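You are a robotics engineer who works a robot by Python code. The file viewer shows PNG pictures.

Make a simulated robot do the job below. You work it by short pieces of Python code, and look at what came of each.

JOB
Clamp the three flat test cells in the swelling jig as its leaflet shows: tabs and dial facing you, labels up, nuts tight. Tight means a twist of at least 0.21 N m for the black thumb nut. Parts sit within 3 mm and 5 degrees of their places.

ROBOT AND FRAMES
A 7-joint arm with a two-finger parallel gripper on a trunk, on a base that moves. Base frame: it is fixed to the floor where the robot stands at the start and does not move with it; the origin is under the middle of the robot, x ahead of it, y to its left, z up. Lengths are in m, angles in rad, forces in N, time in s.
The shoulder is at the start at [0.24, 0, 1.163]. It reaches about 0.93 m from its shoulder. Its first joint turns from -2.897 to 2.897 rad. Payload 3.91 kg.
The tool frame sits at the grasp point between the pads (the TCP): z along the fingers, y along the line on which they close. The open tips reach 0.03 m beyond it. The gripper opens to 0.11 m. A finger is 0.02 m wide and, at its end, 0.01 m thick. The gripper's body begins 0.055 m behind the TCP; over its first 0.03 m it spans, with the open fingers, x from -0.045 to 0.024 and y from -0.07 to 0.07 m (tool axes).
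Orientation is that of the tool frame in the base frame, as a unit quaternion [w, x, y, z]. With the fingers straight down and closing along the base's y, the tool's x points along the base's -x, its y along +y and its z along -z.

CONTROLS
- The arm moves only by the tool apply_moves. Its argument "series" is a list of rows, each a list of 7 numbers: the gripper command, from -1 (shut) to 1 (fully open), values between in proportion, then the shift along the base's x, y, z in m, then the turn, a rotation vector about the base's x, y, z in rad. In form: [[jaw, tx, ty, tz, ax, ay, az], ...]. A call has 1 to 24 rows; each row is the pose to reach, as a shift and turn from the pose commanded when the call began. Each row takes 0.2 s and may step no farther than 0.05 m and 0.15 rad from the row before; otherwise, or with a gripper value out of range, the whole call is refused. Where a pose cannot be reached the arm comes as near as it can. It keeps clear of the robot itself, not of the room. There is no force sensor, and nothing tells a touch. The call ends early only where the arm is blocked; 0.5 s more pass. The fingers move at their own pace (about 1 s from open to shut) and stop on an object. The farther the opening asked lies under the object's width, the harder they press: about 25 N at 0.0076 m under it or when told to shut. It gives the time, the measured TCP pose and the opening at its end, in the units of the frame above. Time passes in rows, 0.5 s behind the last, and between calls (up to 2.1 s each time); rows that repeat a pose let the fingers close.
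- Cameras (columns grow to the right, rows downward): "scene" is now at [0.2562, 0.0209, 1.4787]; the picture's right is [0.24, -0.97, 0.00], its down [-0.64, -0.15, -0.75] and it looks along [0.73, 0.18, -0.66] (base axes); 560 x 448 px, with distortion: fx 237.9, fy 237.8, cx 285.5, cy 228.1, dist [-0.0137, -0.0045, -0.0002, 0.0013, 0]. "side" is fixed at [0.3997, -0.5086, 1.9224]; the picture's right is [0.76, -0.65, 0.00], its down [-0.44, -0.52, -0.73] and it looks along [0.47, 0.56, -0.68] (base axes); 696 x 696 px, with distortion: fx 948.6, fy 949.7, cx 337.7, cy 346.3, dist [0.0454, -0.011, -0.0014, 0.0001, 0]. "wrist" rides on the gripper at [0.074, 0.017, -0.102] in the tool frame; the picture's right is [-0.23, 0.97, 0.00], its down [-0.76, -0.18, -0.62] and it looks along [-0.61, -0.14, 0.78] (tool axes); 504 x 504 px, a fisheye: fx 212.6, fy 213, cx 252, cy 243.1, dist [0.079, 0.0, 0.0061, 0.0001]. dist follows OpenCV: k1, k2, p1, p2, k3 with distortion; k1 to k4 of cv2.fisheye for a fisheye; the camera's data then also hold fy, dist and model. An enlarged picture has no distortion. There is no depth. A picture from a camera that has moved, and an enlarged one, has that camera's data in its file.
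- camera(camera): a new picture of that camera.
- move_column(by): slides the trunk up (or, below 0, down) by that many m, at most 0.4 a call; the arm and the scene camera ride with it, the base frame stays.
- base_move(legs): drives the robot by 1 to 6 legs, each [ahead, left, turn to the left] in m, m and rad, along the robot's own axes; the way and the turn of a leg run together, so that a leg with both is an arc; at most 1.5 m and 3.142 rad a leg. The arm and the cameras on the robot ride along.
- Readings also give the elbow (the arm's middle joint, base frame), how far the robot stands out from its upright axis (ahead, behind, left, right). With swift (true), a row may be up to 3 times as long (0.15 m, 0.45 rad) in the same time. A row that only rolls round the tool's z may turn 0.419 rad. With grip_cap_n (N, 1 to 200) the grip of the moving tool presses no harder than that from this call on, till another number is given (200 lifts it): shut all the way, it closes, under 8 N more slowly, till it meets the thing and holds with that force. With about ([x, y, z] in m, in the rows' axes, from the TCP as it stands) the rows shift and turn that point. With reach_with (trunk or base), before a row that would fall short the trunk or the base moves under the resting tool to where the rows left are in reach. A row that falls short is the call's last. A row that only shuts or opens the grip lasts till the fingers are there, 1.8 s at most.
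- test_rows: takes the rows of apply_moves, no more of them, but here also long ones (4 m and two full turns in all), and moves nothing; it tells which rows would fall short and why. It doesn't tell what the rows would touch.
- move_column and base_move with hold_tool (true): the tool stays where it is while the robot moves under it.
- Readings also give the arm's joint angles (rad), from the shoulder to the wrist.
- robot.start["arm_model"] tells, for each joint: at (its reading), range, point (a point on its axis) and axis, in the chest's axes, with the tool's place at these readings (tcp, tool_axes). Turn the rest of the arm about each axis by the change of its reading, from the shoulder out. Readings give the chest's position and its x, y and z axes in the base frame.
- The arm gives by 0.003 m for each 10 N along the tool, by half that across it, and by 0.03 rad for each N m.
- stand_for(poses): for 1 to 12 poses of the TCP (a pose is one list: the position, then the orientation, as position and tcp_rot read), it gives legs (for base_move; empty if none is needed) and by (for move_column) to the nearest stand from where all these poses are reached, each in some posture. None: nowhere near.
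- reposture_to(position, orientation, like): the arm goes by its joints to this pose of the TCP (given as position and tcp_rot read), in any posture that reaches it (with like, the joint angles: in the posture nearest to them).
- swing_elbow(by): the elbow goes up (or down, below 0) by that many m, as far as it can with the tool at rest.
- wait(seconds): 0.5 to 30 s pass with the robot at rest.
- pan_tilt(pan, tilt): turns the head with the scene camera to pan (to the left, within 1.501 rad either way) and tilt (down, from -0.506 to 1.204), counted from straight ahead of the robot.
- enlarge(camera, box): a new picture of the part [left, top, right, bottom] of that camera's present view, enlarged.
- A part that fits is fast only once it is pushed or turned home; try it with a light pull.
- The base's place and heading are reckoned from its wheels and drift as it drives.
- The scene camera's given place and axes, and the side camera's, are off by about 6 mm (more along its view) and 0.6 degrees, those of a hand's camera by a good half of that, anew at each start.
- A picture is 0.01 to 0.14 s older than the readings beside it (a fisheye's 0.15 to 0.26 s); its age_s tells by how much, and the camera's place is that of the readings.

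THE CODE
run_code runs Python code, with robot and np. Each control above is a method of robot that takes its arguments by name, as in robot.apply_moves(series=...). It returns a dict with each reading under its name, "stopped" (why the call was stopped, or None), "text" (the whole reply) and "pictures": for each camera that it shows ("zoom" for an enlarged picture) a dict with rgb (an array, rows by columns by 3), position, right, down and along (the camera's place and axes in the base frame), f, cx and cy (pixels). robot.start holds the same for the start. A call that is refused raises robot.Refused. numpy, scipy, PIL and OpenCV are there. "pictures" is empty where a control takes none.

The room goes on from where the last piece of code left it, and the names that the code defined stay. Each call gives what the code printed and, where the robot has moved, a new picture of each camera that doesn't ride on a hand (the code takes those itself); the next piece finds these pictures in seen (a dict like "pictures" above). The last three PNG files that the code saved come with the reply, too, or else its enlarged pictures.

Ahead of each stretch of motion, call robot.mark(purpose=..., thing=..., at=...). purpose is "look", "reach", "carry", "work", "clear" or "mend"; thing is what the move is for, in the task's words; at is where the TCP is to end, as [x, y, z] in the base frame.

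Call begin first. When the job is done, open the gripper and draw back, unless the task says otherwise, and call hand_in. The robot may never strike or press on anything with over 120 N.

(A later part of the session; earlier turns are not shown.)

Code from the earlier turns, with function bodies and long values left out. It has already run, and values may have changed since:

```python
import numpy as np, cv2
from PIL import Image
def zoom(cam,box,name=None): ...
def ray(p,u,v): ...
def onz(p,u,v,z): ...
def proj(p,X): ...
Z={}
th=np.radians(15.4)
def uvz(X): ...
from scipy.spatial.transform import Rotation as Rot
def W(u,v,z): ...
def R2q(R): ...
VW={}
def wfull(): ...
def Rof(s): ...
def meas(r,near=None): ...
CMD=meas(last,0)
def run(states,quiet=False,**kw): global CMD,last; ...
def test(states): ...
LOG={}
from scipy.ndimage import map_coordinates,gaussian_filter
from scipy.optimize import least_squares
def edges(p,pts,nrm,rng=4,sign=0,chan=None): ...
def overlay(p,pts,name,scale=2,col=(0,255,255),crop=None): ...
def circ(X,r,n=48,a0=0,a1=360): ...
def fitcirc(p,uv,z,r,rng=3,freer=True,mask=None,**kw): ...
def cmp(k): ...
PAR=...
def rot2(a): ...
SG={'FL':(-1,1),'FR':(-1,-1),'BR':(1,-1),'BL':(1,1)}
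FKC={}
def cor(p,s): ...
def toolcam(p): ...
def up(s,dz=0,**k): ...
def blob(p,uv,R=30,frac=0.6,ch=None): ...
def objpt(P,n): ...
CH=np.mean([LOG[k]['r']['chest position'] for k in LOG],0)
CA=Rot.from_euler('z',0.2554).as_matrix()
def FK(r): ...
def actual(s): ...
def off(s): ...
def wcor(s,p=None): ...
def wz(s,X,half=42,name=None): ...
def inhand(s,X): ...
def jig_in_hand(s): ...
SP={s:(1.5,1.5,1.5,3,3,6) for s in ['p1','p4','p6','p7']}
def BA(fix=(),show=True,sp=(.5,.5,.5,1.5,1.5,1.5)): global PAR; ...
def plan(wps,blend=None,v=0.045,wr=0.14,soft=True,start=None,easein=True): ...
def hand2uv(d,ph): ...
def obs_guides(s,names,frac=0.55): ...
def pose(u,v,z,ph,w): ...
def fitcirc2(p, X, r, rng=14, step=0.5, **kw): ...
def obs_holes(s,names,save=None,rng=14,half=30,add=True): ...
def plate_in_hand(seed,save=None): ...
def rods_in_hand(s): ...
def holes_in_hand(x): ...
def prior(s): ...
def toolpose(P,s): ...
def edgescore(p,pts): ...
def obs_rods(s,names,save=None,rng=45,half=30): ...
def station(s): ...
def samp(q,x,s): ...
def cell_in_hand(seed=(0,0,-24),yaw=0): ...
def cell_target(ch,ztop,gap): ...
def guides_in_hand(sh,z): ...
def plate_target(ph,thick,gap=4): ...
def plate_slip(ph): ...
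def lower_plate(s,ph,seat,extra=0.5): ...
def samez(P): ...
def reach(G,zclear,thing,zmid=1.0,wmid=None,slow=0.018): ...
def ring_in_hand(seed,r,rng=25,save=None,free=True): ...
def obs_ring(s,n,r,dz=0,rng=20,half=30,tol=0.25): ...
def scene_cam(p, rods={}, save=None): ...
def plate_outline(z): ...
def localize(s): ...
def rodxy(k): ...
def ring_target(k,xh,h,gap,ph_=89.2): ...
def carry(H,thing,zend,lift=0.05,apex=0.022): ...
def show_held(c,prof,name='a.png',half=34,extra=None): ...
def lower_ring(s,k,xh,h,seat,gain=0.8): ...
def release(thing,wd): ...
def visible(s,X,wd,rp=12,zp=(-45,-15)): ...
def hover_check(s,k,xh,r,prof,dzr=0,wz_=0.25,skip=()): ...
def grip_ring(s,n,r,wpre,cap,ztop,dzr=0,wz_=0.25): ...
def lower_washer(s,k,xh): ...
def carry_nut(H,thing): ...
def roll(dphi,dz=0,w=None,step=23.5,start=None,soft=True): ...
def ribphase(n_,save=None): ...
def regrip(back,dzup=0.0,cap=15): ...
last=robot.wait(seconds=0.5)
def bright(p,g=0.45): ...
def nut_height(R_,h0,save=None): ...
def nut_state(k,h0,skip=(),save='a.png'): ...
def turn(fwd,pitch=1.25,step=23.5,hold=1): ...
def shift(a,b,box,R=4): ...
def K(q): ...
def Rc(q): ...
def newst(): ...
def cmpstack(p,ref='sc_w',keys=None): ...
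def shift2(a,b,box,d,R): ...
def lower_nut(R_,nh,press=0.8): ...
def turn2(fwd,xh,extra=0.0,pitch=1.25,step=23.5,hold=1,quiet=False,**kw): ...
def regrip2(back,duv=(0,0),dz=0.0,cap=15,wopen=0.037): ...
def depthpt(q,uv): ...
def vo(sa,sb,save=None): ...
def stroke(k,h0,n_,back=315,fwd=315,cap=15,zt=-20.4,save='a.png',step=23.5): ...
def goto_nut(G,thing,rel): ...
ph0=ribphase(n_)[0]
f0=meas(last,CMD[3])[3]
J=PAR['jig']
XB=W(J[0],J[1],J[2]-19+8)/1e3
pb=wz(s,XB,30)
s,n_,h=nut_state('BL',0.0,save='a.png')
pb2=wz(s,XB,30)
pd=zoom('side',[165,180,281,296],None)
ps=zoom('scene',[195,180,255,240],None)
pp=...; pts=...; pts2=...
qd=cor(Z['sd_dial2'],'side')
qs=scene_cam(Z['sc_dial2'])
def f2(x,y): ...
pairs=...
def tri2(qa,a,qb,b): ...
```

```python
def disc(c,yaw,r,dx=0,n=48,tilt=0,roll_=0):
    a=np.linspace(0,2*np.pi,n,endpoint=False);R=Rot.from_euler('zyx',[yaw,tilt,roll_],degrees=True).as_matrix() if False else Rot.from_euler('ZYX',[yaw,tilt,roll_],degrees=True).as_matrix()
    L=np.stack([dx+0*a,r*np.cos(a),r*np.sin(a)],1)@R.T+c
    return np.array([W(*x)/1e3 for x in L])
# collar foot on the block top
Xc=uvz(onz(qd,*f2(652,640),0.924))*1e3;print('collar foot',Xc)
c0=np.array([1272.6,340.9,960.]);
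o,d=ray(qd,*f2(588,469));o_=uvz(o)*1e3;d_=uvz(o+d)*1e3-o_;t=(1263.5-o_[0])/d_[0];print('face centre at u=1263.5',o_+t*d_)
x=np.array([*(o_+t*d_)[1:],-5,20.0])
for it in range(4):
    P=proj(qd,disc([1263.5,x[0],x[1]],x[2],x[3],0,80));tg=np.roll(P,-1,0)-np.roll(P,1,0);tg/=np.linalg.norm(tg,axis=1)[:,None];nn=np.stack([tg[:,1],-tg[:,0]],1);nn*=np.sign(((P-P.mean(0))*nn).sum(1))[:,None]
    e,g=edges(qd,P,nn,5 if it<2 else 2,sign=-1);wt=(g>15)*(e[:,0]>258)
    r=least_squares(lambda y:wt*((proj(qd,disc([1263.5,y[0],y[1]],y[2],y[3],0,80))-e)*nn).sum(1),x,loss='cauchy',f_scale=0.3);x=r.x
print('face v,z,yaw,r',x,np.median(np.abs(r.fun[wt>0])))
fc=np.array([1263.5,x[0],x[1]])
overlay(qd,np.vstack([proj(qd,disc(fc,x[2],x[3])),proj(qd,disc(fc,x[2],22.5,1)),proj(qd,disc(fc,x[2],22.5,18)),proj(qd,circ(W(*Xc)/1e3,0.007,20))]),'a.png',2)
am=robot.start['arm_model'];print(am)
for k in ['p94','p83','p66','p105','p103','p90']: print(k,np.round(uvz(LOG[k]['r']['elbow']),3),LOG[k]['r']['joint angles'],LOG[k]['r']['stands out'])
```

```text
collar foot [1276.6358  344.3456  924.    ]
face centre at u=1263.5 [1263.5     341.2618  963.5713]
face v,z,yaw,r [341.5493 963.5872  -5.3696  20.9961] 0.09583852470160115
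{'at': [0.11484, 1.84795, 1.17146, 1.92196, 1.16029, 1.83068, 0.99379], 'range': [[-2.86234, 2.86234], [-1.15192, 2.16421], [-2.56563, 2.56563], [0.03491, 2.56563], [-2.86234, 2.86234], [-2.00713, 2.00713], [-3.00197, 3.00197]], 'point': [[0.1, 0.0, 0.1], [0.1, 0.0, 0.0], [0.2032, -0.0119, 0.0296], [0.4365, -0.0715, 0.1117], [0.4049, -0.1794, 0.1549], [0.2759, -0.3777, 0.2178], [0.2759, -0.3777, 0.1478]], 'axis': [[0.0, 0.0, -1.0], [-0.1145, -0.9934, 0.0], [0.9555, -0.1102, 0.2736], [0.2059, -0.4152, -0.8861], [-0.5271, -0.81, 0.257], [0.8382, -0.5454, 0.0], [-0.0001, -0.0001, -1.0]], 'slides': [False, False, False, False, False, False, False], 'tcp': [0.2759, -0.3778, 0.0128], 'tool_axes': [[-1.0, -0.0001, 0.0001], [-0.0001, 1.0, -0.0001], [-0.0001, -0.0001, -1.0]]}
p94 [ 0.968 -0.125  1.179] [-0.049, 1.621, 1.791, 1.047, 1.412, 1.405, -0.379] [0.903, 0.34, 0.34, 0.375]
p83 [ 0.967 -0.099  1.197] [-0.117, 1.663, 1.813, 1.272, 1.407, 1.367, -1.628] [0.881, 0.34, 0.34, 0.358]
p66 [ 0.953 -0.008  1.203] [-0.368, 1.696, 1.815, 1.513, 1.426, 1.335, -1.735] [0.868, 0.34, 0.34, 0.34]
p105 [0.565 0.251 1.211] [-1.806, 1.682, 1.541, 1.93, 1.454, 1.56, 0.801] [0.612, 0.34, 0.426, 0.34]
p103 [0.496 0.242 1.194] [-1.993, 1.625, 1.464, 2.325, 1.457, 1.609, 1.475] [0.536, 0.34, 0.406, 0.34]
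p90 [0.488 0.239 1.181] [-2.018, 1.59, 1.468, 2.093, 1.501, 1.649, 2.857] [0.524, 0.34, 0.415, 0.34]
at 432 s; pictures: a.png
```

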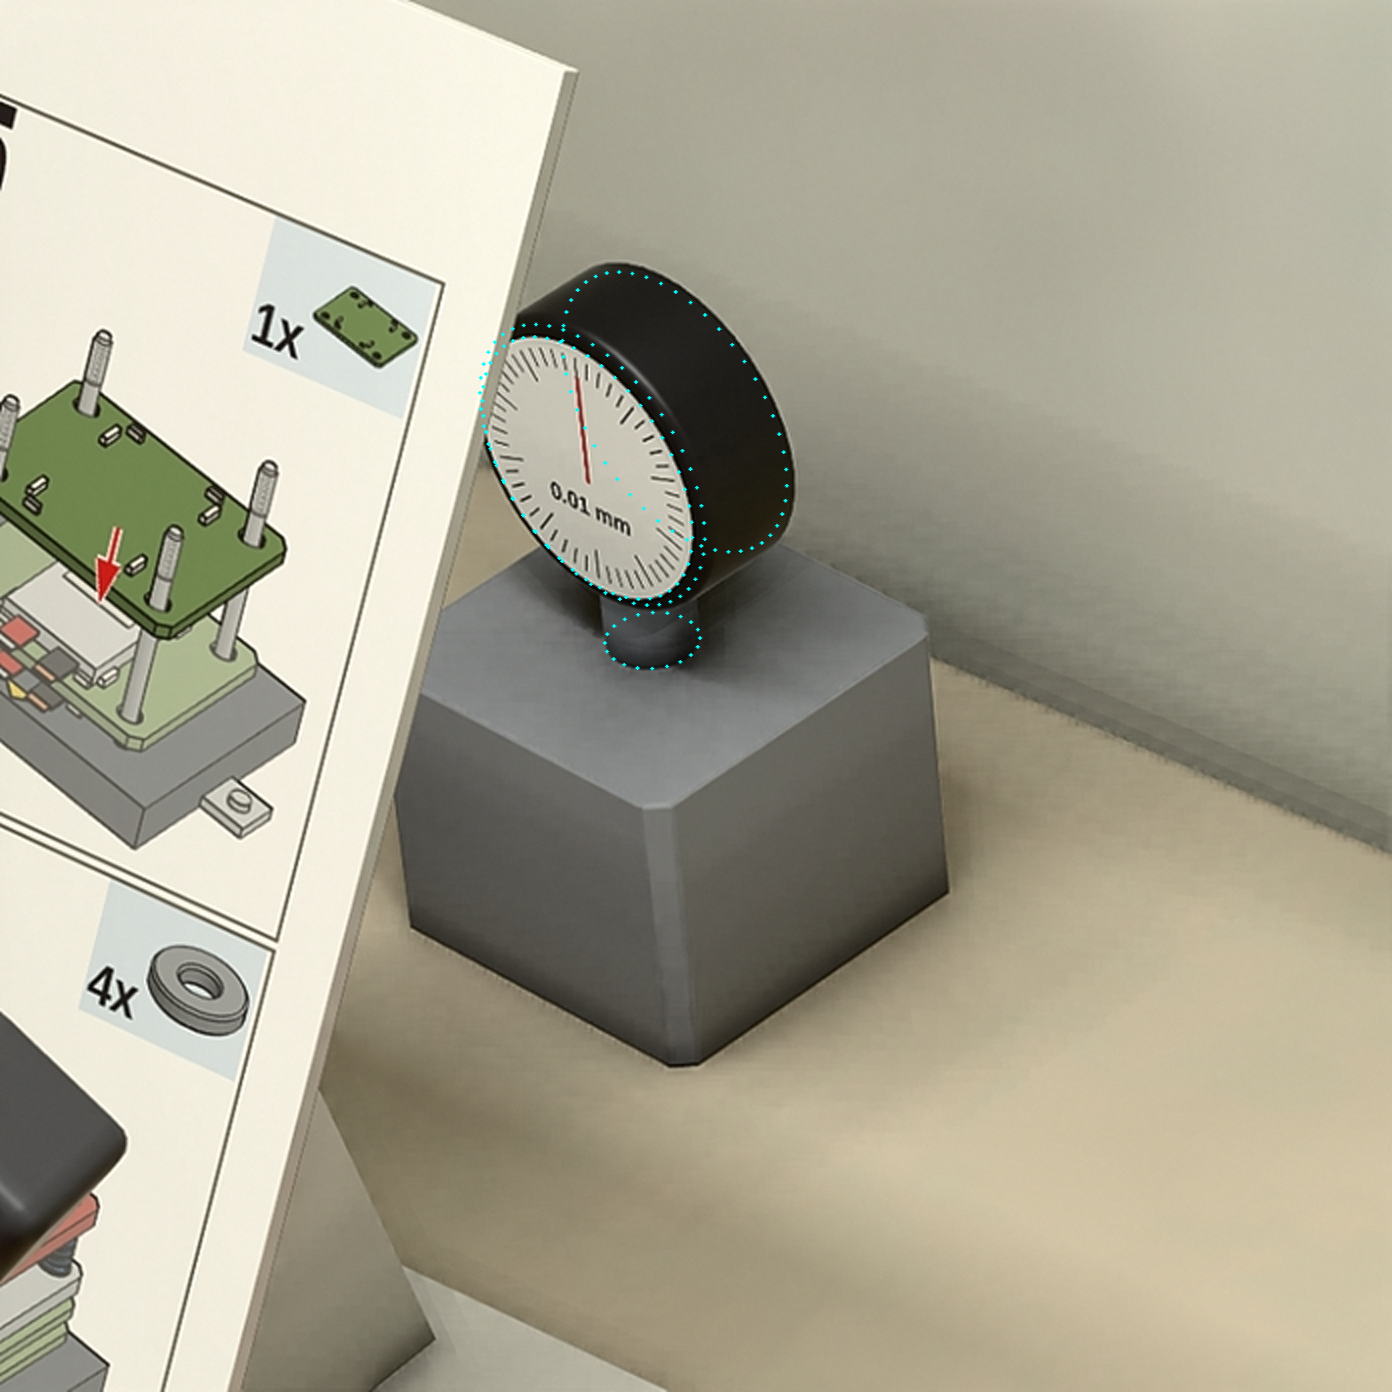

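```python
p0=robot.start['pictures']['scene'];sc=seen['scene']
def basecirc(u,v,r=0.34,z=0.05):
    return np.array([W(u+r*np.cos(a),v+r*np.sin(a),z) for a in np.linspace(0,2*np.pi,60)])
bu,bv,_=uvz([0.3818,0.0005,0]);print(bu,bv)
def vis(p,X):
    X=np.array(X);d=X-p['position'];d=d/np.linalg.norm(d,axis=1)[:,None];return X[d@p['along']>0.35]
C=np.vstack([basecirc(bu,bv),basecirc(bu+0.04,bv+0.2)])
a=overlay(p0,proj(p0,vis(p0,C)),None,1.6,(255,0,0));b=overlay(sc,proj(sc,vis(sc,C)),None,1.6,(255,0,0))
Image.fromarray(np.hstack([a,b])).save('a.png')
print('table foot',uvz(onz(sc,131,397,0.03)))
ims=[]
for k in ['p84','p95','p67','p62']:
    w=VW[k]['full'];ims.append(overlay(w,proj(w,vis(w,C)),None,1.4,(255,0,0)))
Image.fromarray(np.vstack([np.hstack(ims[:2]),np.hstack(ims[2:])])).save('b.png')
D=np.array([1.2726,0.3409,0.985,-5.4,0,0,0.07]);B=np.array([0.8842,0.1959,1.03,-0.85,0,0,0.07])
print(robot.stand_for(poses=[list(W(*x[:3]))+list(R2q(Rof(x))) for x in (D,up(D,0.06),B,up(B,0.06))])['text'])
for du,dv in [(0.04,0.2),(0.06,0.16),(0.02,0.25)]:
    sh=np.array([du,dv,0,0,0,0,0]);sho=np.array([0.607+du,-0.10+dv])
    print(du,dv,'dial dist',np.linalg.norm(D[:2]-sho),'jig dist',np.linalg.norm(B[:2]-sho))
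    way=[up(CMD,z=1.06),up(CMD,z=1.06)-sh,np.array([1.12,0.09,1.06,40,0,0,.07])-sh,np.array([1.27,0.12,1.045,-5.4,0,0,.07])-sh,up(D,0.055)-sh,D-sh,up(D,0.055)-sh,np.array([1.27,0.12,1.045,-5.4,0,0,.07])-sh,np.array([1.0,0.1,1.09,-1,0,0,.07])-sh,up(B,0.06)-sh,B-sh]
    test(way)
```

```text
0.36822440339532664 -0.10090727795434654
table foot [0.772  0.7759 0.03  ]
legs: [[0.225, 0.075, 0.0]]
by: -0.1
0.04 0.2 dial dist 0.6703791240783084 jig dist 0.2558527897053303
11 would fall short: row 5, 6, 7, 8, 11 (row 5: joint 7 at its end (1 is at the shoulder); short by 0.048 m and 0.0 rad; the last pose is in reach with the trunk moved by -0.05 m; with reach_with the robot looks for a place from which the rows are in reach)
0.06 0.16 dial dist 0.6675748422461708 jig dist 0.25621211915130004
11 would fall short: row 5, 6, 7, 8, 11 (row 5: joint 7 at its end (1 is at the shoulder); short by 0.065 m and 0.0 rad; the last pose is in reach with the trunk moved by -0.05 m; with reach_with the robot looks for a place from which the rows are in reach)
0.02 0.25 dial dist 0.6732326269574284 jig dist 0.26126356424117003
11 would fall short: row 5, 6, 7, 11 (row 5: joint 7 at its end (1 is at the shoulder); short by 0.021 m and 0.0 rad; the last pose is in reach with the trunk moved by -0.05 m; with reach_with the robot looks for a place from which the rows are in reach)
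at 432 s; pictures: scene, side, a.png, b.png
```

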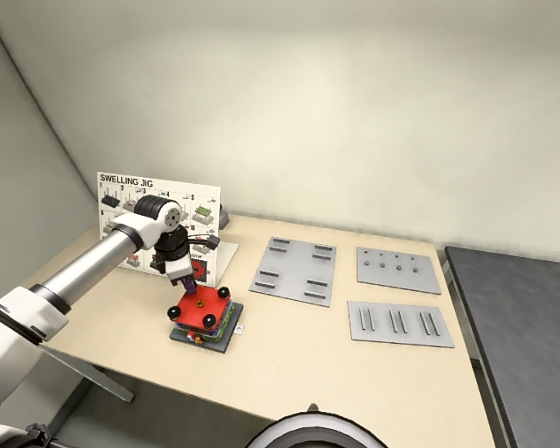

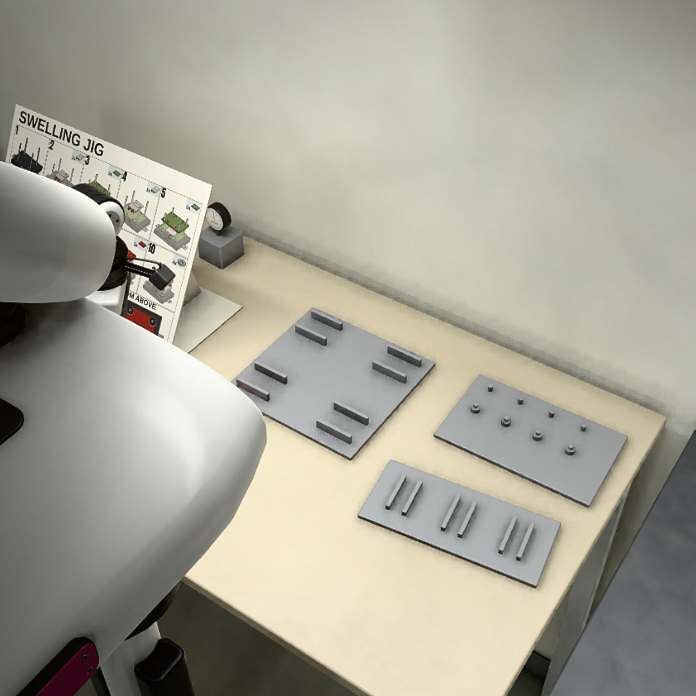

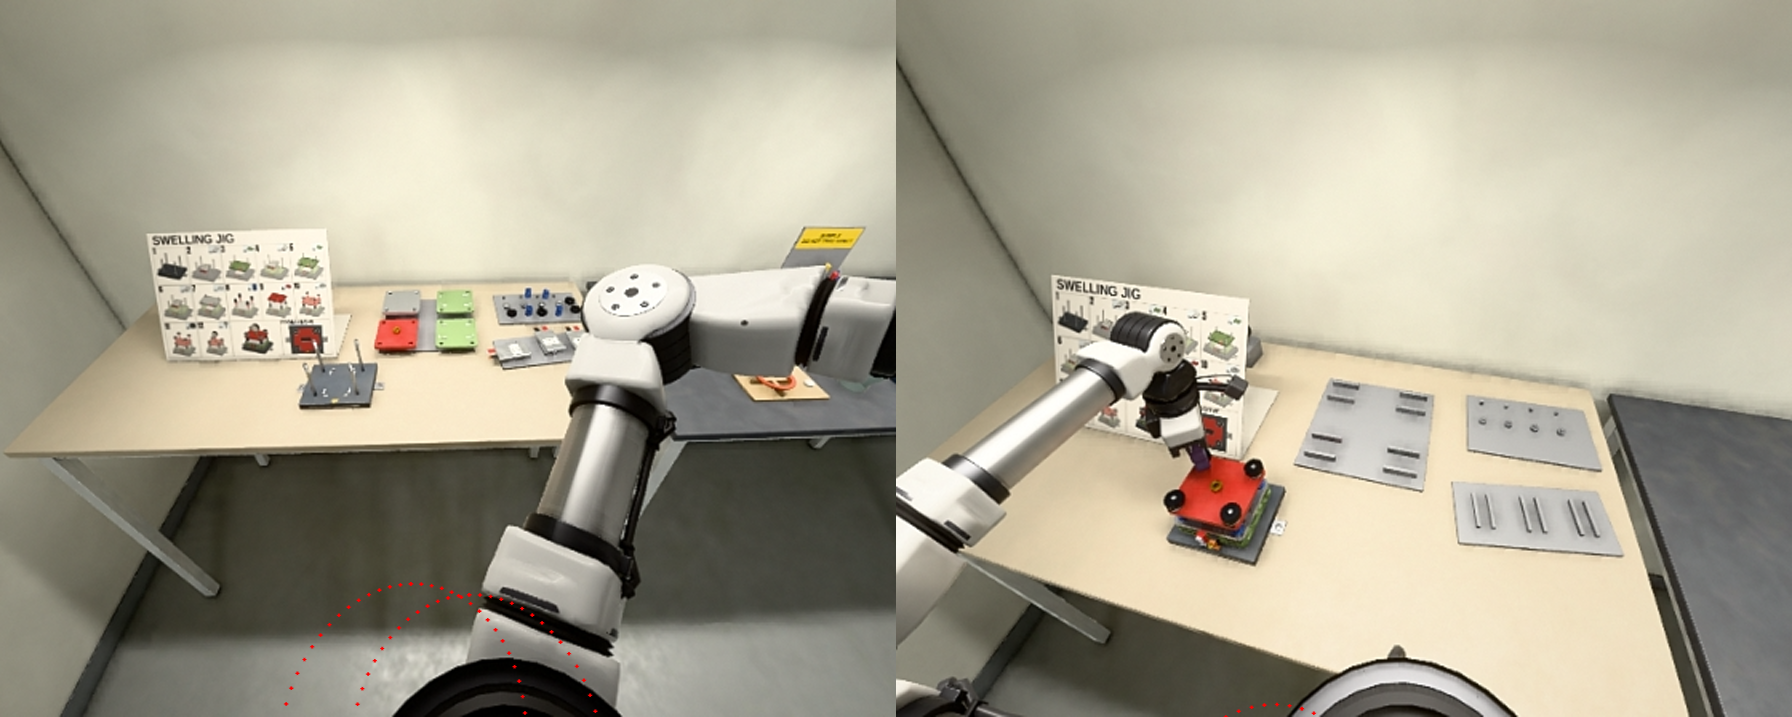

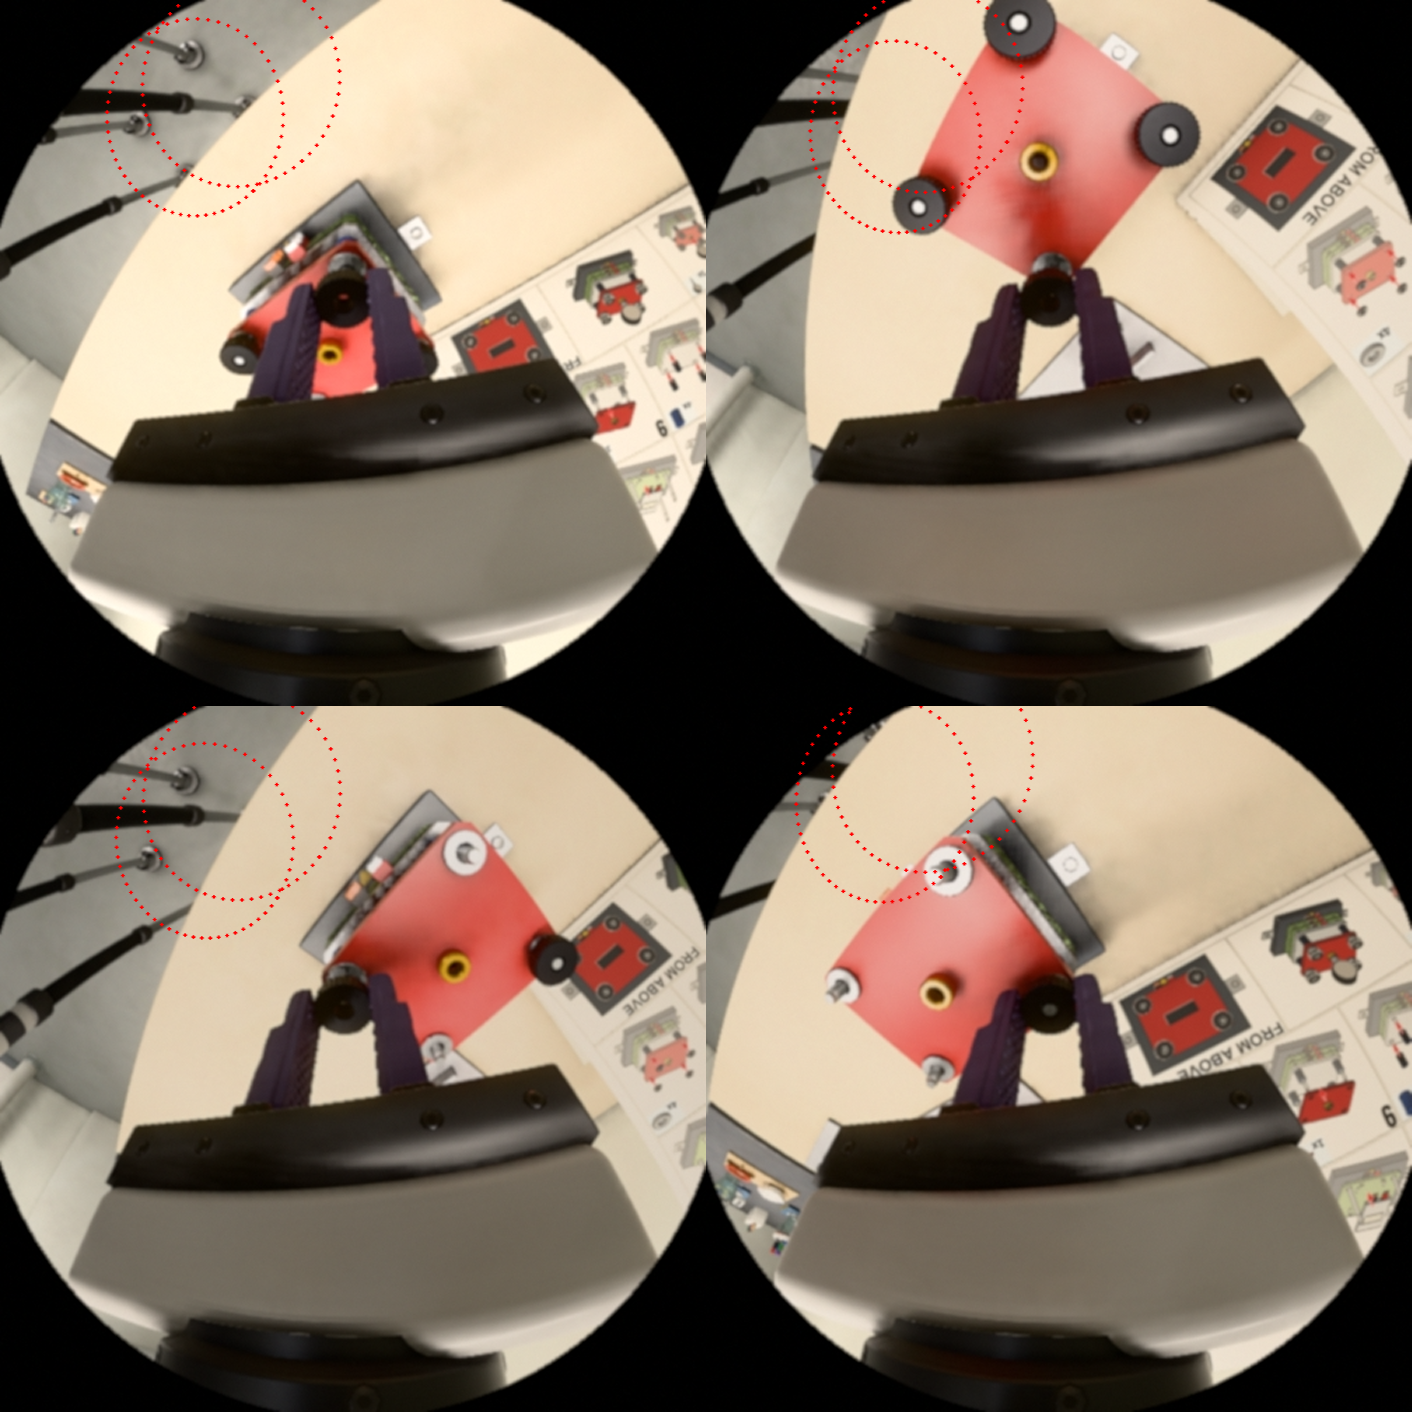

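```python
wt=toolcam(wfull())
for px in [(153,683),(197,602),(795,513),(855,607),(104,803),(160,692),(845,628),(938,785),(228,905),(720,925)]:
    o,d=ray(wt,px[0]/2,px[1]/2);out=[]
    for z in (0.055,): out.append(np.round((o+d*(z-o[2])/d[2])*1e3,1))
    out.append(np.round((o+d*(-0.024-o[0])/d[0])*1e3,1));print(px,*out)
p1=zoom('scene',[430,300,520,400],None);p2=zoom('side',[500,580,616,696],None);p3=zoom('scene',[0,30,130,200],None)
Z['wall1'],Z['wall2'],Z['wall3']=p1,p2,p3
g=lambda p:cv2.resize((255*(p['rgb']/255.)**0.7).astype(np.uint8),None,fx=700/p['rgb'].shape[0],fy=700/p['rgb'].shape[0])
Image.fromarray(np.hstack([g(p1),g(p2)])).save('a.png');print(p1['rgb'].shape,p2['rgb'].shape)
# room corner line from the two scene stands and the side camera
def cornerline(p,q,pa,pb,rng=4):
    pts=np.linspace(pa,pb,40);t=(np.array(pb)-pa)/np.linalg.norm(np.array(pb)-pa);n=np.array([t[1],-t[0]]);G=cv2.GaussianBlur(p['rgb'].astype(np.float32).mean(2),(0,0),0.8)
    ts=np.arange(-rng,rng,0.1);A=[]
    for x in pts:
        pr=map_coordinates(G,[x[1]+ts*n[1],x[0]+ts*n[0]],order=3,mode='nearest');pr=pr-np.linspace(pr[0],pr[-1],len(pr));e=x+ts[pr.argmin()]*n;o,d=ray(q,*e);d_=uvz(o+d)-uvz(o);A.append(np.degrees(np.arctan2(d_[1],d_[0])))
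    return uvz(o)[:2],np.median(A),np.std(A)
L1=cornerline(p0,cor(p0,'sc1'),(4,91),(84,190));L2=cornerline(sc,scene_cam(sc),(4,46),(90,178));print(L1,L2)
def inter(L1,L2):
    d1,d2=[np.array([np.cos(np.radians(L[1])),np.sin(np.radians(L[1]))]) for L in (L1,L2)];t=np.linalg.solve(np.stack([d1,-d2],1),L2[0]-L1[0]);return L1[0]+t[0]*d1
print('corner',inter(L1,L2))
```

```text
(153, 683) [  17.2 -116.7   55. ] [-24.  -52.1  75.1]
(197, 602) [-21.4 -55.5  55. ] [-24.  -51.5  57.2]
(795, 513) [-21.6  55.9  55. ] [-24.   54.2  57.1]
(855, 607) [14.5 81.8 55. ] [-24.   54.1  74.4]
(104, 803) [ 1218.1 -1963.5    55. ] [-24.  -50.9  96.2]
(160, 692) [  23.7 -120.4   55. ] [-24.  -49.   76.7]
(845, 628) [23.9 82.8 55. ] [-24.   51.3  76.7]
(938, 785) [1408.  1046.3   55. ] [-24.   53.   96.4]
(228, 905) [-437.4  351.6   55. ] [-24.  -21.3 103.2]
(720, 925) [-494.   -51.3   55. ] [-24.   28.6 102.4]
(445, 560, 3) (696, 696, 3)
(array([ 0.2619, -0.0435]), np.float64(44.36251354224999), np.float64(0.8735543356522709)) (array([ 0.6267, -0.0786]), np.float64(56.99352996720971), np.float64(0.1521125960595434))
corner [1.3247 0.9959]
at 432 s; pictures: a.png
```

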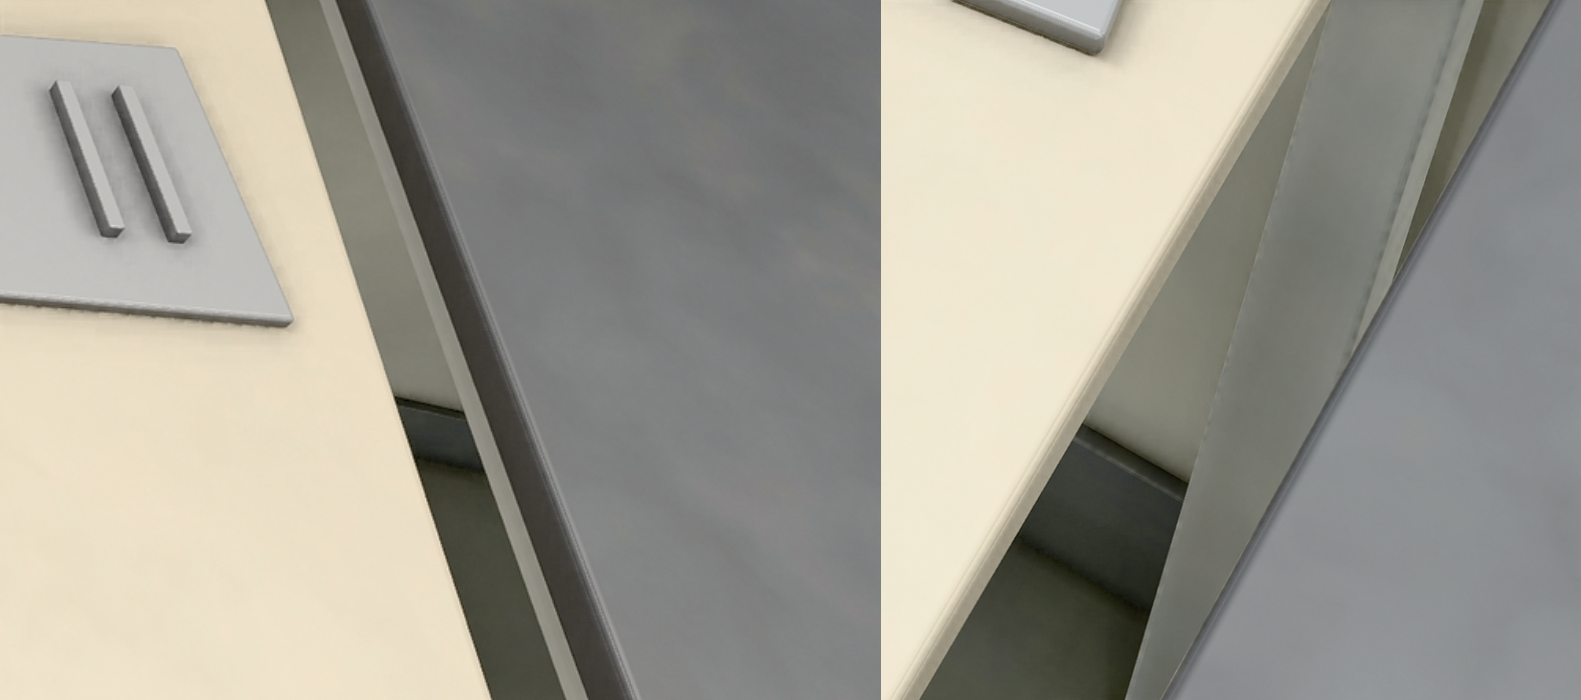

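```python
q1_=scene_cam(p1);q2_=cor(p2,'side')
k1=445/700;k2=696/700
print('skirting foot',uvz(onz(q1_,450*k1,466*k1,0)),uvz(onz(q2_,(1085-881)*k2,577*k2,0)))
for q_,px in ((q1_,(430*k1,404*k1)),(q2_,((1135-881)*k2,453*k2))):
    o,d=ray(q_,*px);o_=uvz(o);d_=uvz(o+d)-o_;print('top line: u=',round(o_[0]-o_[2]*d_[0]/d_[2],4),'+ z*',round(d_[0]/d_[2],3))
D=np.array([1.2726,0.3409,0.9825,84.6,0,0,0.045]);B=np.array([0.8842,0.1959,1.03,89.15,0,0,0.045])
for du,dv in [(0.05,0.19),(0.04,0.2),(0.08,0.12),(0.02,0.27),(0.0,0.36)]:
    sh=np.array([du,dv,0,0,0,0,0]);sho=np.array([0.607+du,-0.10+dv])
    print(du,dv,'dial dist',np.linalg.norm(D[:2]-sho).round(3),'jig dist',np.linalg.norm(B[:2]-sho).round(3))
    way=[up(CMD,z=1.06),up(CMD,z=1.06)-sh,np.array([1.12,0.09,1.06,100,0,0,.07])-sh,np.array([1.27,0.12,1.045,85,0,0,.07])-sh,up(D,0.055)-sh,D-sh,up(D,0.06)-sh,np.array([1.27,0.12,1.045,85,0,0,.07])-sh,np.array([1.0,0.1,1.09,89,0,0,.07])-sh,up(B,0.06)-sh,B-sh]
    test(way)
```

```text
skirting foot [ 1.3327 -1.0263 -0.    ] [ 1.3415 -0.3724  0.    ]
top line: u= 1.3825 + z* -0.509
top line: u= 1.396 + z* -0.595
0.05 0.19 dial dist 0.665 jig dist 0.251
11 would fall short: row 11 (row 11: joint 4 at its end (1 is at the shoulder); short by 0.038 m and 0.0 rad; the last pose is in reach with the trunk moved by -0.05 m; with reach_with the robot looks for a place from which the rows are in reach)
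0.04 0.2 dial dist 0.67 jig dist 0.256
11 would fall short: row 11 (row 11: joint 4 at its end (1 is at the shoulder); short by 0.021 m and 0.0 rad; the last pose is in reach with the trunk moved by -0.05 m; with reach_with the robot looks for a place from which the rows are in reach)
0.08 0.12 dial dist 0.668 jig dist 0.264
11 every row is in reach
0.02 0.27 dial dist 0.668 jig dist 0.259
11 would fall short: row 11 (row 11: joint 4 at its end (1 is at the shoulder); short by 0.018 m and 0.0 rad; the last pose is in reach with the trunk moved by -0.05 m; with reach_with the robot looks for a place from which the rows are in reach)
0.0 0.36 dial dist 0.67 jig dist 0.285
11 every row is in reach
at 432 s; pictures: scene, side
```

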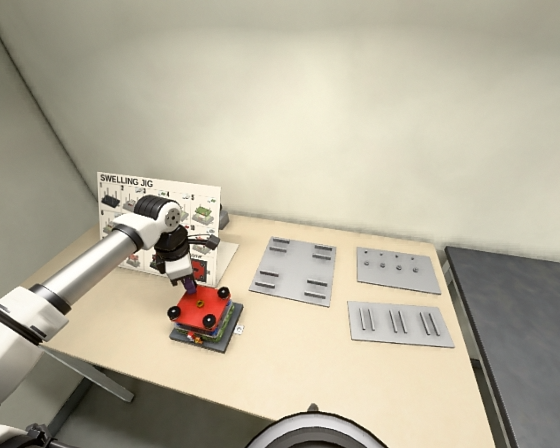

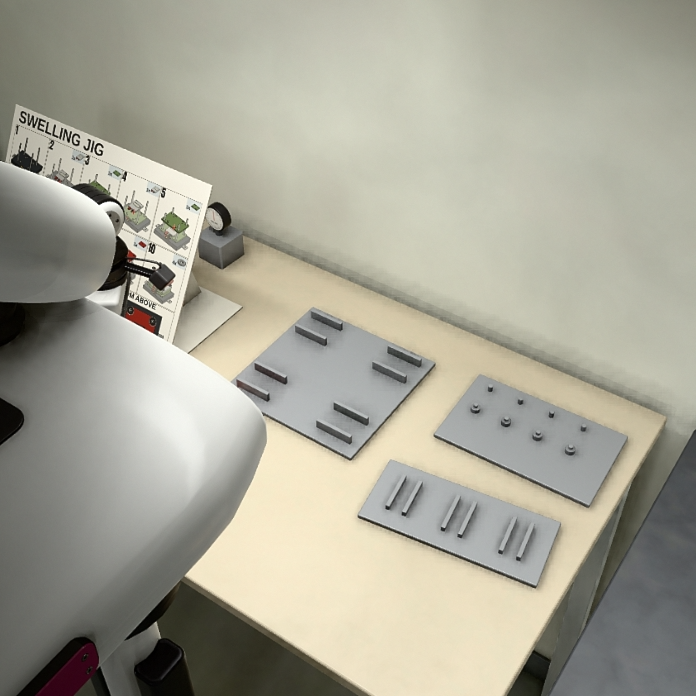

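```python
print(CH,CA,th,np.degrees(0.259),SP['p104'],SP.get('p95'))
# boss by wrist + scene
qs=scene_cam(Z['sc_n3'],['FR','BL','FL'])
X=W(884.2,195.9,975.0)/1e3
c,rr,e,pts=fitcirc2(qs,X,0.0081,6,cap=25);print(rr,e)
s_,pp=Z['boss_p105'];q=cor(pp,s_);c2,rr2,e2,_=fitcirc2(q,X,0.0054,30,cap=25)
Xb,err=tri2(qs,c,q,c2);print('boss',uvz(Xb)*1e3,err)
overlay(qs,pts,'a.png',2)
```

```text
[0.5152 0.0374 1.1625] [[ 0.9676 -0.2526  0.    ]
 [ 0.2526  0.9676  0.    ]
 [ 0.      0.      1.    ]] 0.26878070480712674 14.839606893888321 (0.8, 0.8, 1.2, 2, 2, 8) (0.6, 0.6, 0.9, 1.5, 1.5, 1.5)
scene fit [ 0.6668  0.1103 -0.0522] 0.3677422175142281
0.008022048423806598 0.11145095692743343
boss [884.782  195.7992 976.1816] 0.0004182597253461247
at 432 s; pictures: a.png
```

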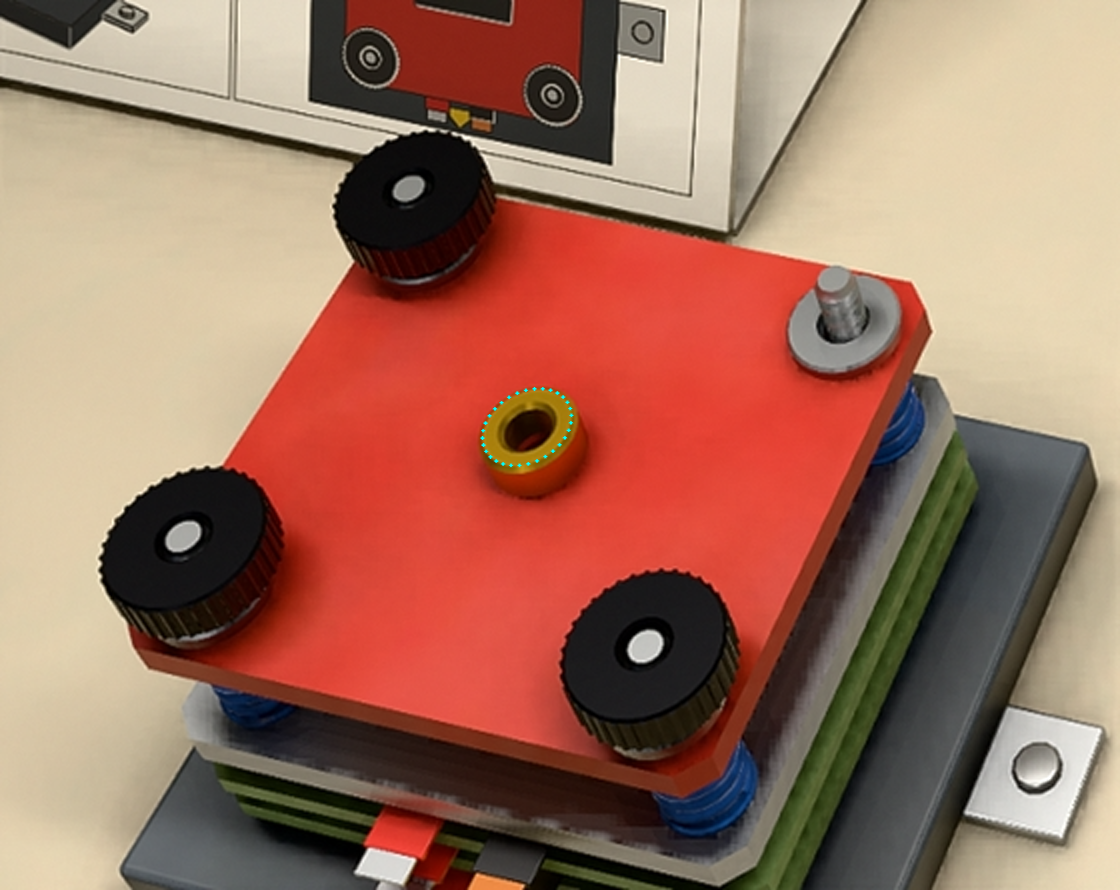

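```python
PAR['boss']=np.array([884.7,195.8,975.9])
Pl=np.array([0.935,0.215,1.055,112,0,0,0.045])
robot.mark(purpose='clear',thing='first thumb nut',at=W(*Pl[:3]).tolist())
run([up(CMD,w=0.042)],quiet=True)
run(plan([up(CMD,z=1.04,ph=CMD[3]-6,w=0.045),Pl],[0.012,0.01],v=0.03))
s=newst();vis_=[j for j in SG if visible(s,objpt(PAR,'rod'+j),45,0)];obs_rods(s,['rod'+j for j in vis_],None,30);localize(s);s_before=s
robot.mark(purpose='reach',thing='dial gauge',at=W(1.2726,0.3409,0.9825).tolist())
r=robot.base_move(legs=[[-0.005,0.37,0.0]],hold_tool=True);print(r['text'])
last=r;print(meas(last,CMD[3]),CMD)
```

```text
t 434.5 meas [  0.9347   0.2153   1.0542 112.239   -0.1618  -0.0097   0.045 ] 
  err mm [-0.3  0.3 -0.8] deg [ 0.24 -0.16 -0.01] q [-1.772, 1.735, 1.447, 1.941, 1.372, 1.625, 0.984]
rodFL [ 3.2 -0.9] 3.04 0.13 32.3 True
rodFR [ 3.1 -3. ] 3.05 0.12 44.4 True
rodBR [ 0.2 -2.2] 3.03 0.12 52.8 True
rodBL [2.3 0.6] 3.04 0.12 45.1 True
loc p106 [ 0.07  0.23 -0.36 -0.01  0.1  -1.82] res 0.6 off [-1.09  1.07 -1.23] [ 0.17 -0.04 -0.01]
time: 442.3
position: [0.8429, 0.4514, 1.0536]
tcp_rot: [0.0, 0.896, -0.444, 0.0]
gripper_width: 0.045
joint angles: [-1.091, 1.911, 1.414, 2.344, 1.218, 1.443, -0.089]
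elbow: [0.6243, 0.7374, 1.2946]
trunk travel left (down, up): [-0.683, 0.0]
robot x, y, heading: [0.2794, 0.354, 0.248]
stands out: [0.63, 0.34, 0.354, 0.34]
chest position: [0.4152, 0.3915, 1.1683]
chest axes: [[0.9692, 0.2464, 0.0], [-0.2464, 0.9692, -0.0005], [-0.0001, 0.0005, 1.0]]
head pan, tilt: [0.237, 0.717]
[  0.9325   0.2114   1.0536 111.8799   0.       0.       0.045 ] [  0.935   0.215   1.055 112.      0.      0.      0.045]
at 442 s; pictures: scene, side, 1196_zoom.png, 1197_zoom.png, 1198_zoom.png
```

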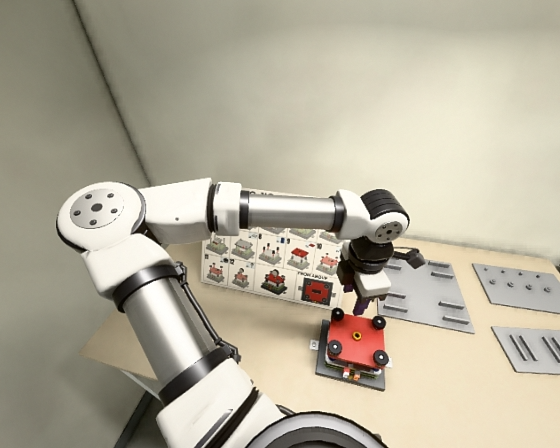

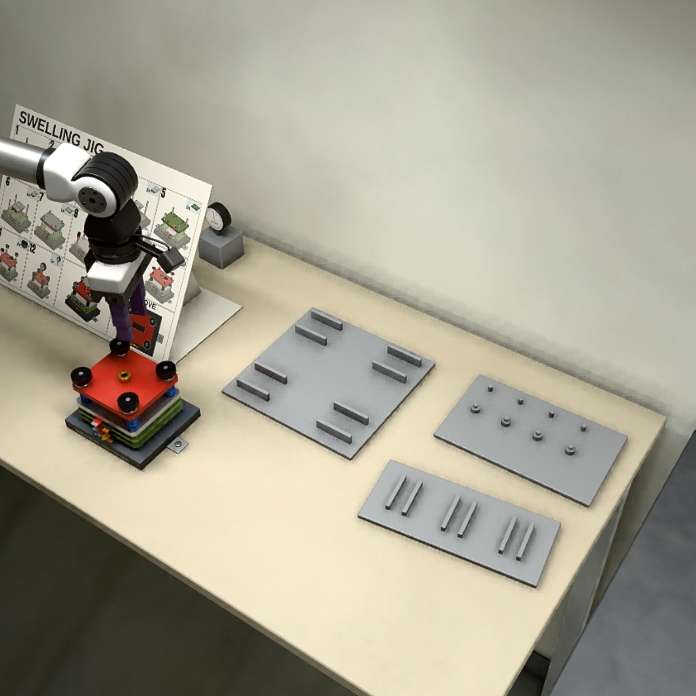

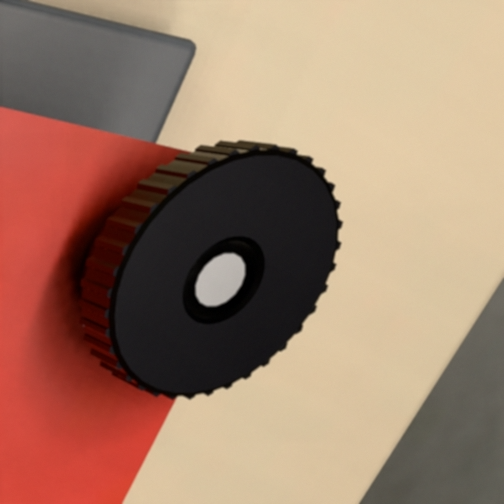

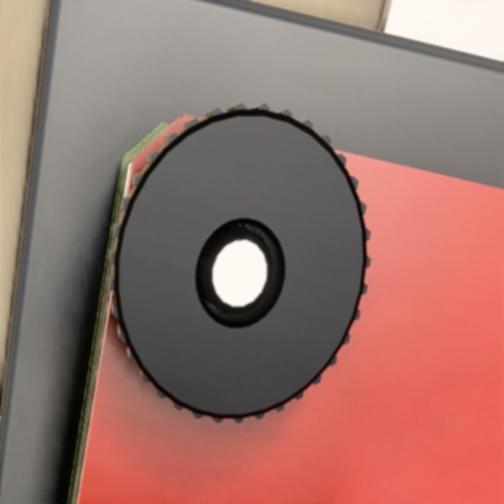

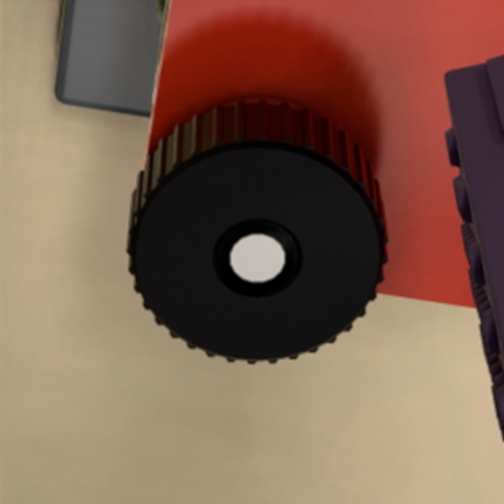

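```python
m=meas(last,CMD[3]);CMD=np.array([m[0],m[1],m[2]+0.0008,m[3],0,0,0.045])
CH_old,CA_old=CH.copy(),CA.copy()
hd=0.248+ (np.arctan2(CA_old[1,0],CA_old[0,0])-0.259)
print('heading cands',hd,np.arctan2(0.2464,0.9692),np.arctan2(0.2526,0.9676),np.arctan2(CA_old[1,0],CA_old[0,0]))
ch=np.array(last['chest position']);ca=np.array(last['chest axes']).T
print('old chest readings',np.array([LOG[k]['r']['chest position'] for k in list(LOG)[-6:]]),[LOG[k]['r']['chest axes'][0] for k in list(LOG)[-6:]],[LOG[k]['r']['robot x, y, heading'] for k in list(LOG)[-6:]])
CH=ch.copy();CA=Rot.from_euler('z',np.arctan2(ca[1,0],ca[0,0])).as_matrix()
s=newst();SP[s]=(15,15,3,3,3,30);cmp(s)
obs_rods(s,['rod'+j for j in SG],'c.png',70);localize(s);s_after=s
```

```text
heading cands 0.24440000000000006 0.2489561353609741 0.2553590809565423 0.25540000000000007
old chest readings [[0.5144 0.0371 1.169 ]
 [0.5144 0.0371 1.169 ]
 [0.5144 0.0371 1.169 ]
 [0.5143 0.0371 1.169 ]
 [0.5143 0.0371 1.169 ]
 [0.5143 0.0371 1.169 ]] [[0.9676, 0.2526, 0.0], [0.9676, 0.2527, 0.0], [0.9676, 0.2527, 0.0], [0.9676, 0.2527, 0.0001], [0.9676, 0.2527, 0.0], [0.9676, 0.2527, 0.0]] [[0.3818, 0.0005, 0.259], [0.3818, 0.0005, 0.259], [0.3818, 0.0005, 0.259], [0.3818, 0.0005, 0.259], [0.3818, 0.0005, 0.259], [0.3818, 0.0005, 0.259]]
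p107 fk [-0.6 -0.1  0.3] [-0.1  1.1  1. ] | tcp [-0.   0.  -0.8] [0. 0. 0.] | cam [ 0.2  1.6 -1.4] [-0.1 -0.3  1.1] |
rodFL [ 23.6 -12.6] 3.04 0.14 33.3 True
rodFR [ 30.6 -19.8] 3.06 0.13 48.3 True
rodBR [ 27.5 -29. ] 3.05 0.14 55.6 True
rodBL [ 21.3 -18.5] 3.02 0.11 16.5 True
loc p107 [ 1.08  3.49 -0.59  0.48 -0.38  4.46] res 0.1 off [ 1.35  2.93 -1.23] [0.31 0.01 0.03]
at 442 s; pictures: none, as the robot has not moved
```

```python
dd=PAR['@'+s].copy();Tt=FKC[s][0];Rz=Rot.from_rotvec([0,0,dd[5]/1e3]).as_matrix()
CH=Tt+np.array([dd[0],dd[1],0])/1e3+Rz@(CH-Tt);CA=Rz@CA
T0=uvz(Tt)[:2];O0=off(s).copy();print(O0)
def tocmd(x):
    x=np.array(x,float);r_=x[:2]-T0;a=dd[5]/1e3
    x[:2]-=O0[:2]+a*np.array([-r_[1],r_[0]]);x[2]-=-0.0011;x[3]-=0.27;return x
Dh=tocmd([1.2726,0.3409,1.034,84.6,0,0,0.044]);print(Dh)
way=[np.array([1.07,0.085,1.05,100,0,0,.045]),np.array([1.262,0.10,1.04,86,0,0,.044]),Dh]
st=plan(way,[0.09,0.09,0.0],v=0.04);print(len(st))
for a in st: print(np.round(a[:4],3))
test(st);test([way[0],way[1],Dh,up(Dh,-0.055)])
# hand outline against the leaflet (plane from u=.98,z=.88 to u=1.141,z=1.142, v>0.223)
def handpts(a):
    L=[]
    for x,y,z in [(sx,sy,z) for sx in(-24,45) for sy in(-55,55) for z in(55,100)]+[(sx,sy,z) for sx in(-102,-60) for sy in(0,48) for z in (80,130)]+[(55*np.cos(t),55*np.sin(t),z) for t in np.linspace(0,6.28,12) for z in(110,170,240)]+[(sx,sy,z) for sx in(-10,10) for sy in(-38,38) for z in(-30,20)]:
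        L.append(np.r_[a[:2]*1e3+rot2(a[3])@[x,y],a[2]*1e3+z])
    return np.array(L)
LF=np.array([[978+163*t,v,880+262*t] for t in np.linspace(0,1,60) for v in np.linspace(223,655,90)])
from scipy.spatial import cKDTree
LT=cKDTree(LF)
print('clear of leaflet',[int(LT.query(handpts(a))[0].min()) for a in st],'max u',max(handpts(a)[:,0].max() for a in st))
```

```text
[ 0.0013  0.0029 -0.0012  0.3101  0.0144  0.0329  0.    ]
[ 1.2718  0.3365  1.0351 84.33    0.      0.      0.044 ]
17
[  0.948   0.197   1.054 110.513]
[  0.977   0.17    1.053 108.028]
[  1.006   0.144   1.052 105.542]
[  1.037   0.12    1.051 102.919]
[  1.072   0.103   1.05  100.098]
[ 1.11   0.094  1.048 97.175]
[ 1.149  0.091  1.046 94.266]
[ 1.188  0.095  1.044 91.428]
[ 1.224  0.108  1.042 88.719]
[ 1.251  0.135  1.04  86.626]
[ 1.264  0.172  1.039 85.566]
[ 1.267  0.211  1.038 85.218]
[ 1.268  0.25   1.037 84.942]
[ 1.27   0.289  1.036 84.666]
[ 1.271  0.32   1.035 84.446]
[ 1.272  0.336  1.035 84.336]
[ 1.272  0.336  1.035 84.33 ]
17 every row is in reach
4 every row is in reach
clear of leaflet [71, 57, 63, 56, 65, 80, 78, 84, 74, 70, 71, 72, 70, 72, 73, 74, 74] max u 1331.0087381525436
at 442 s; pictures: scene, side
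```

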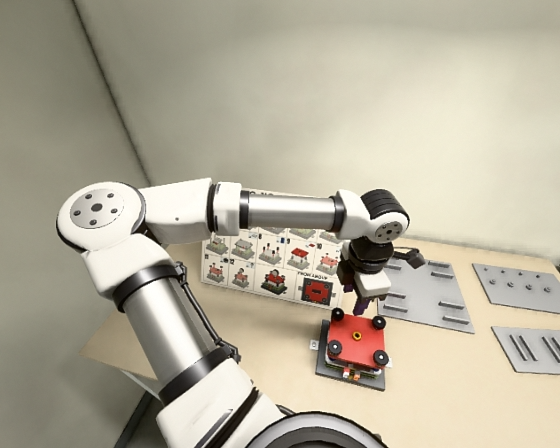

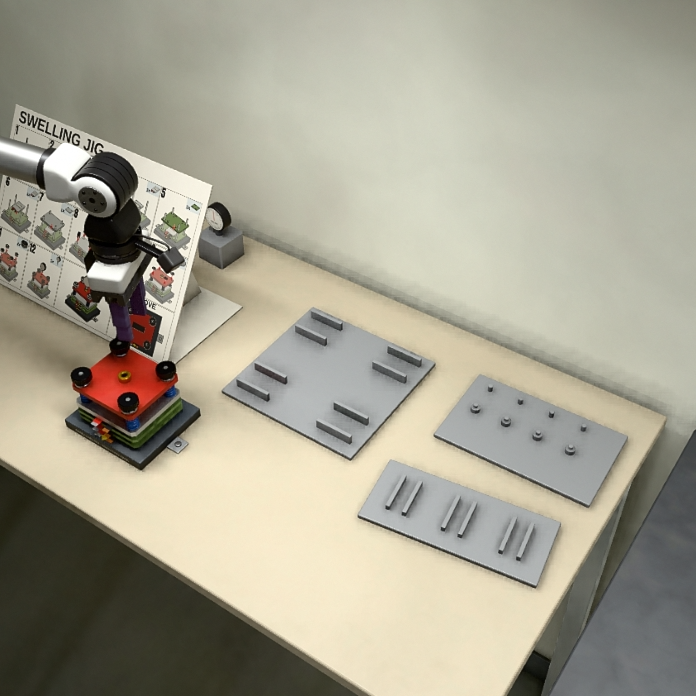

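```python
robot.mark(purpose='reach',thing='dial gauge',at=W(Dh[0],Dh[1],0.983).tolist())
run(st,grip_cap_n=15)
print('elbow',uvz(last['elbow']),last['chest position'],last['chest axes'])
s=newst();SP[s]=(1.5,1.5,1.2,2,2,3);cmp(s)
w=VW[s]['full'];Image.fromarray(w['rgb']).resize((1008,1008),Image.LANCZOS).save('w.png')
Xd=W(1272.6,340.9,955)/1e3
pw=wz(s,Xd,60);qw=cor(pw,s);Z['dial_'+s]=(s,pw)
dc=np.array([1272.5,340.7,963.6])
def dialpts(dc,yaw,tilt=0,roll_=0,n=48): return np.vstack([disc(dc,yaw,21,-9,n,tilt,roll_),disc(dc,yaw,23,-7.5,n,tilt,roll_),disc(dc,yaw,23,7.5,n,tilt,roll_)])
overlay(bright(pw),proj(qw,dialpts(dc,-5.4)),'a.png',2)
pz=zoom('side',[150,90,300,290],'b.png')
```

```text
t 446.6 meas [ 1.271   0.3361  1.0364 84.1676  0.      0.      0.0443] 
  err mm [-0.9 -0.4  1.3] deg [-0.16  0.    0.  ] q [-0.593, 1.74, 1.665, 0.935, 1.379, 1.597, 1.316]
elbow [0.9219 0.4302 1.2276] [0.4157, 0.3915, 1.1683] [[0.9692, 0.2464, 0.0], [-0.2464, 0.9692, 0.0], [0.0, 0.0, 1.0]]
p108 fk [0.5 3.7 1.4] [0.2 0.6 1.9] | tcp [-0.9 -0.4  1.3] [ 0.   0.  -2.8] | cam [-0.3 -0.3  0.3] [-1.  -0.8 -1.3] |
at 447 s; pictures: scene, side, w.png, a.png, b.png
```

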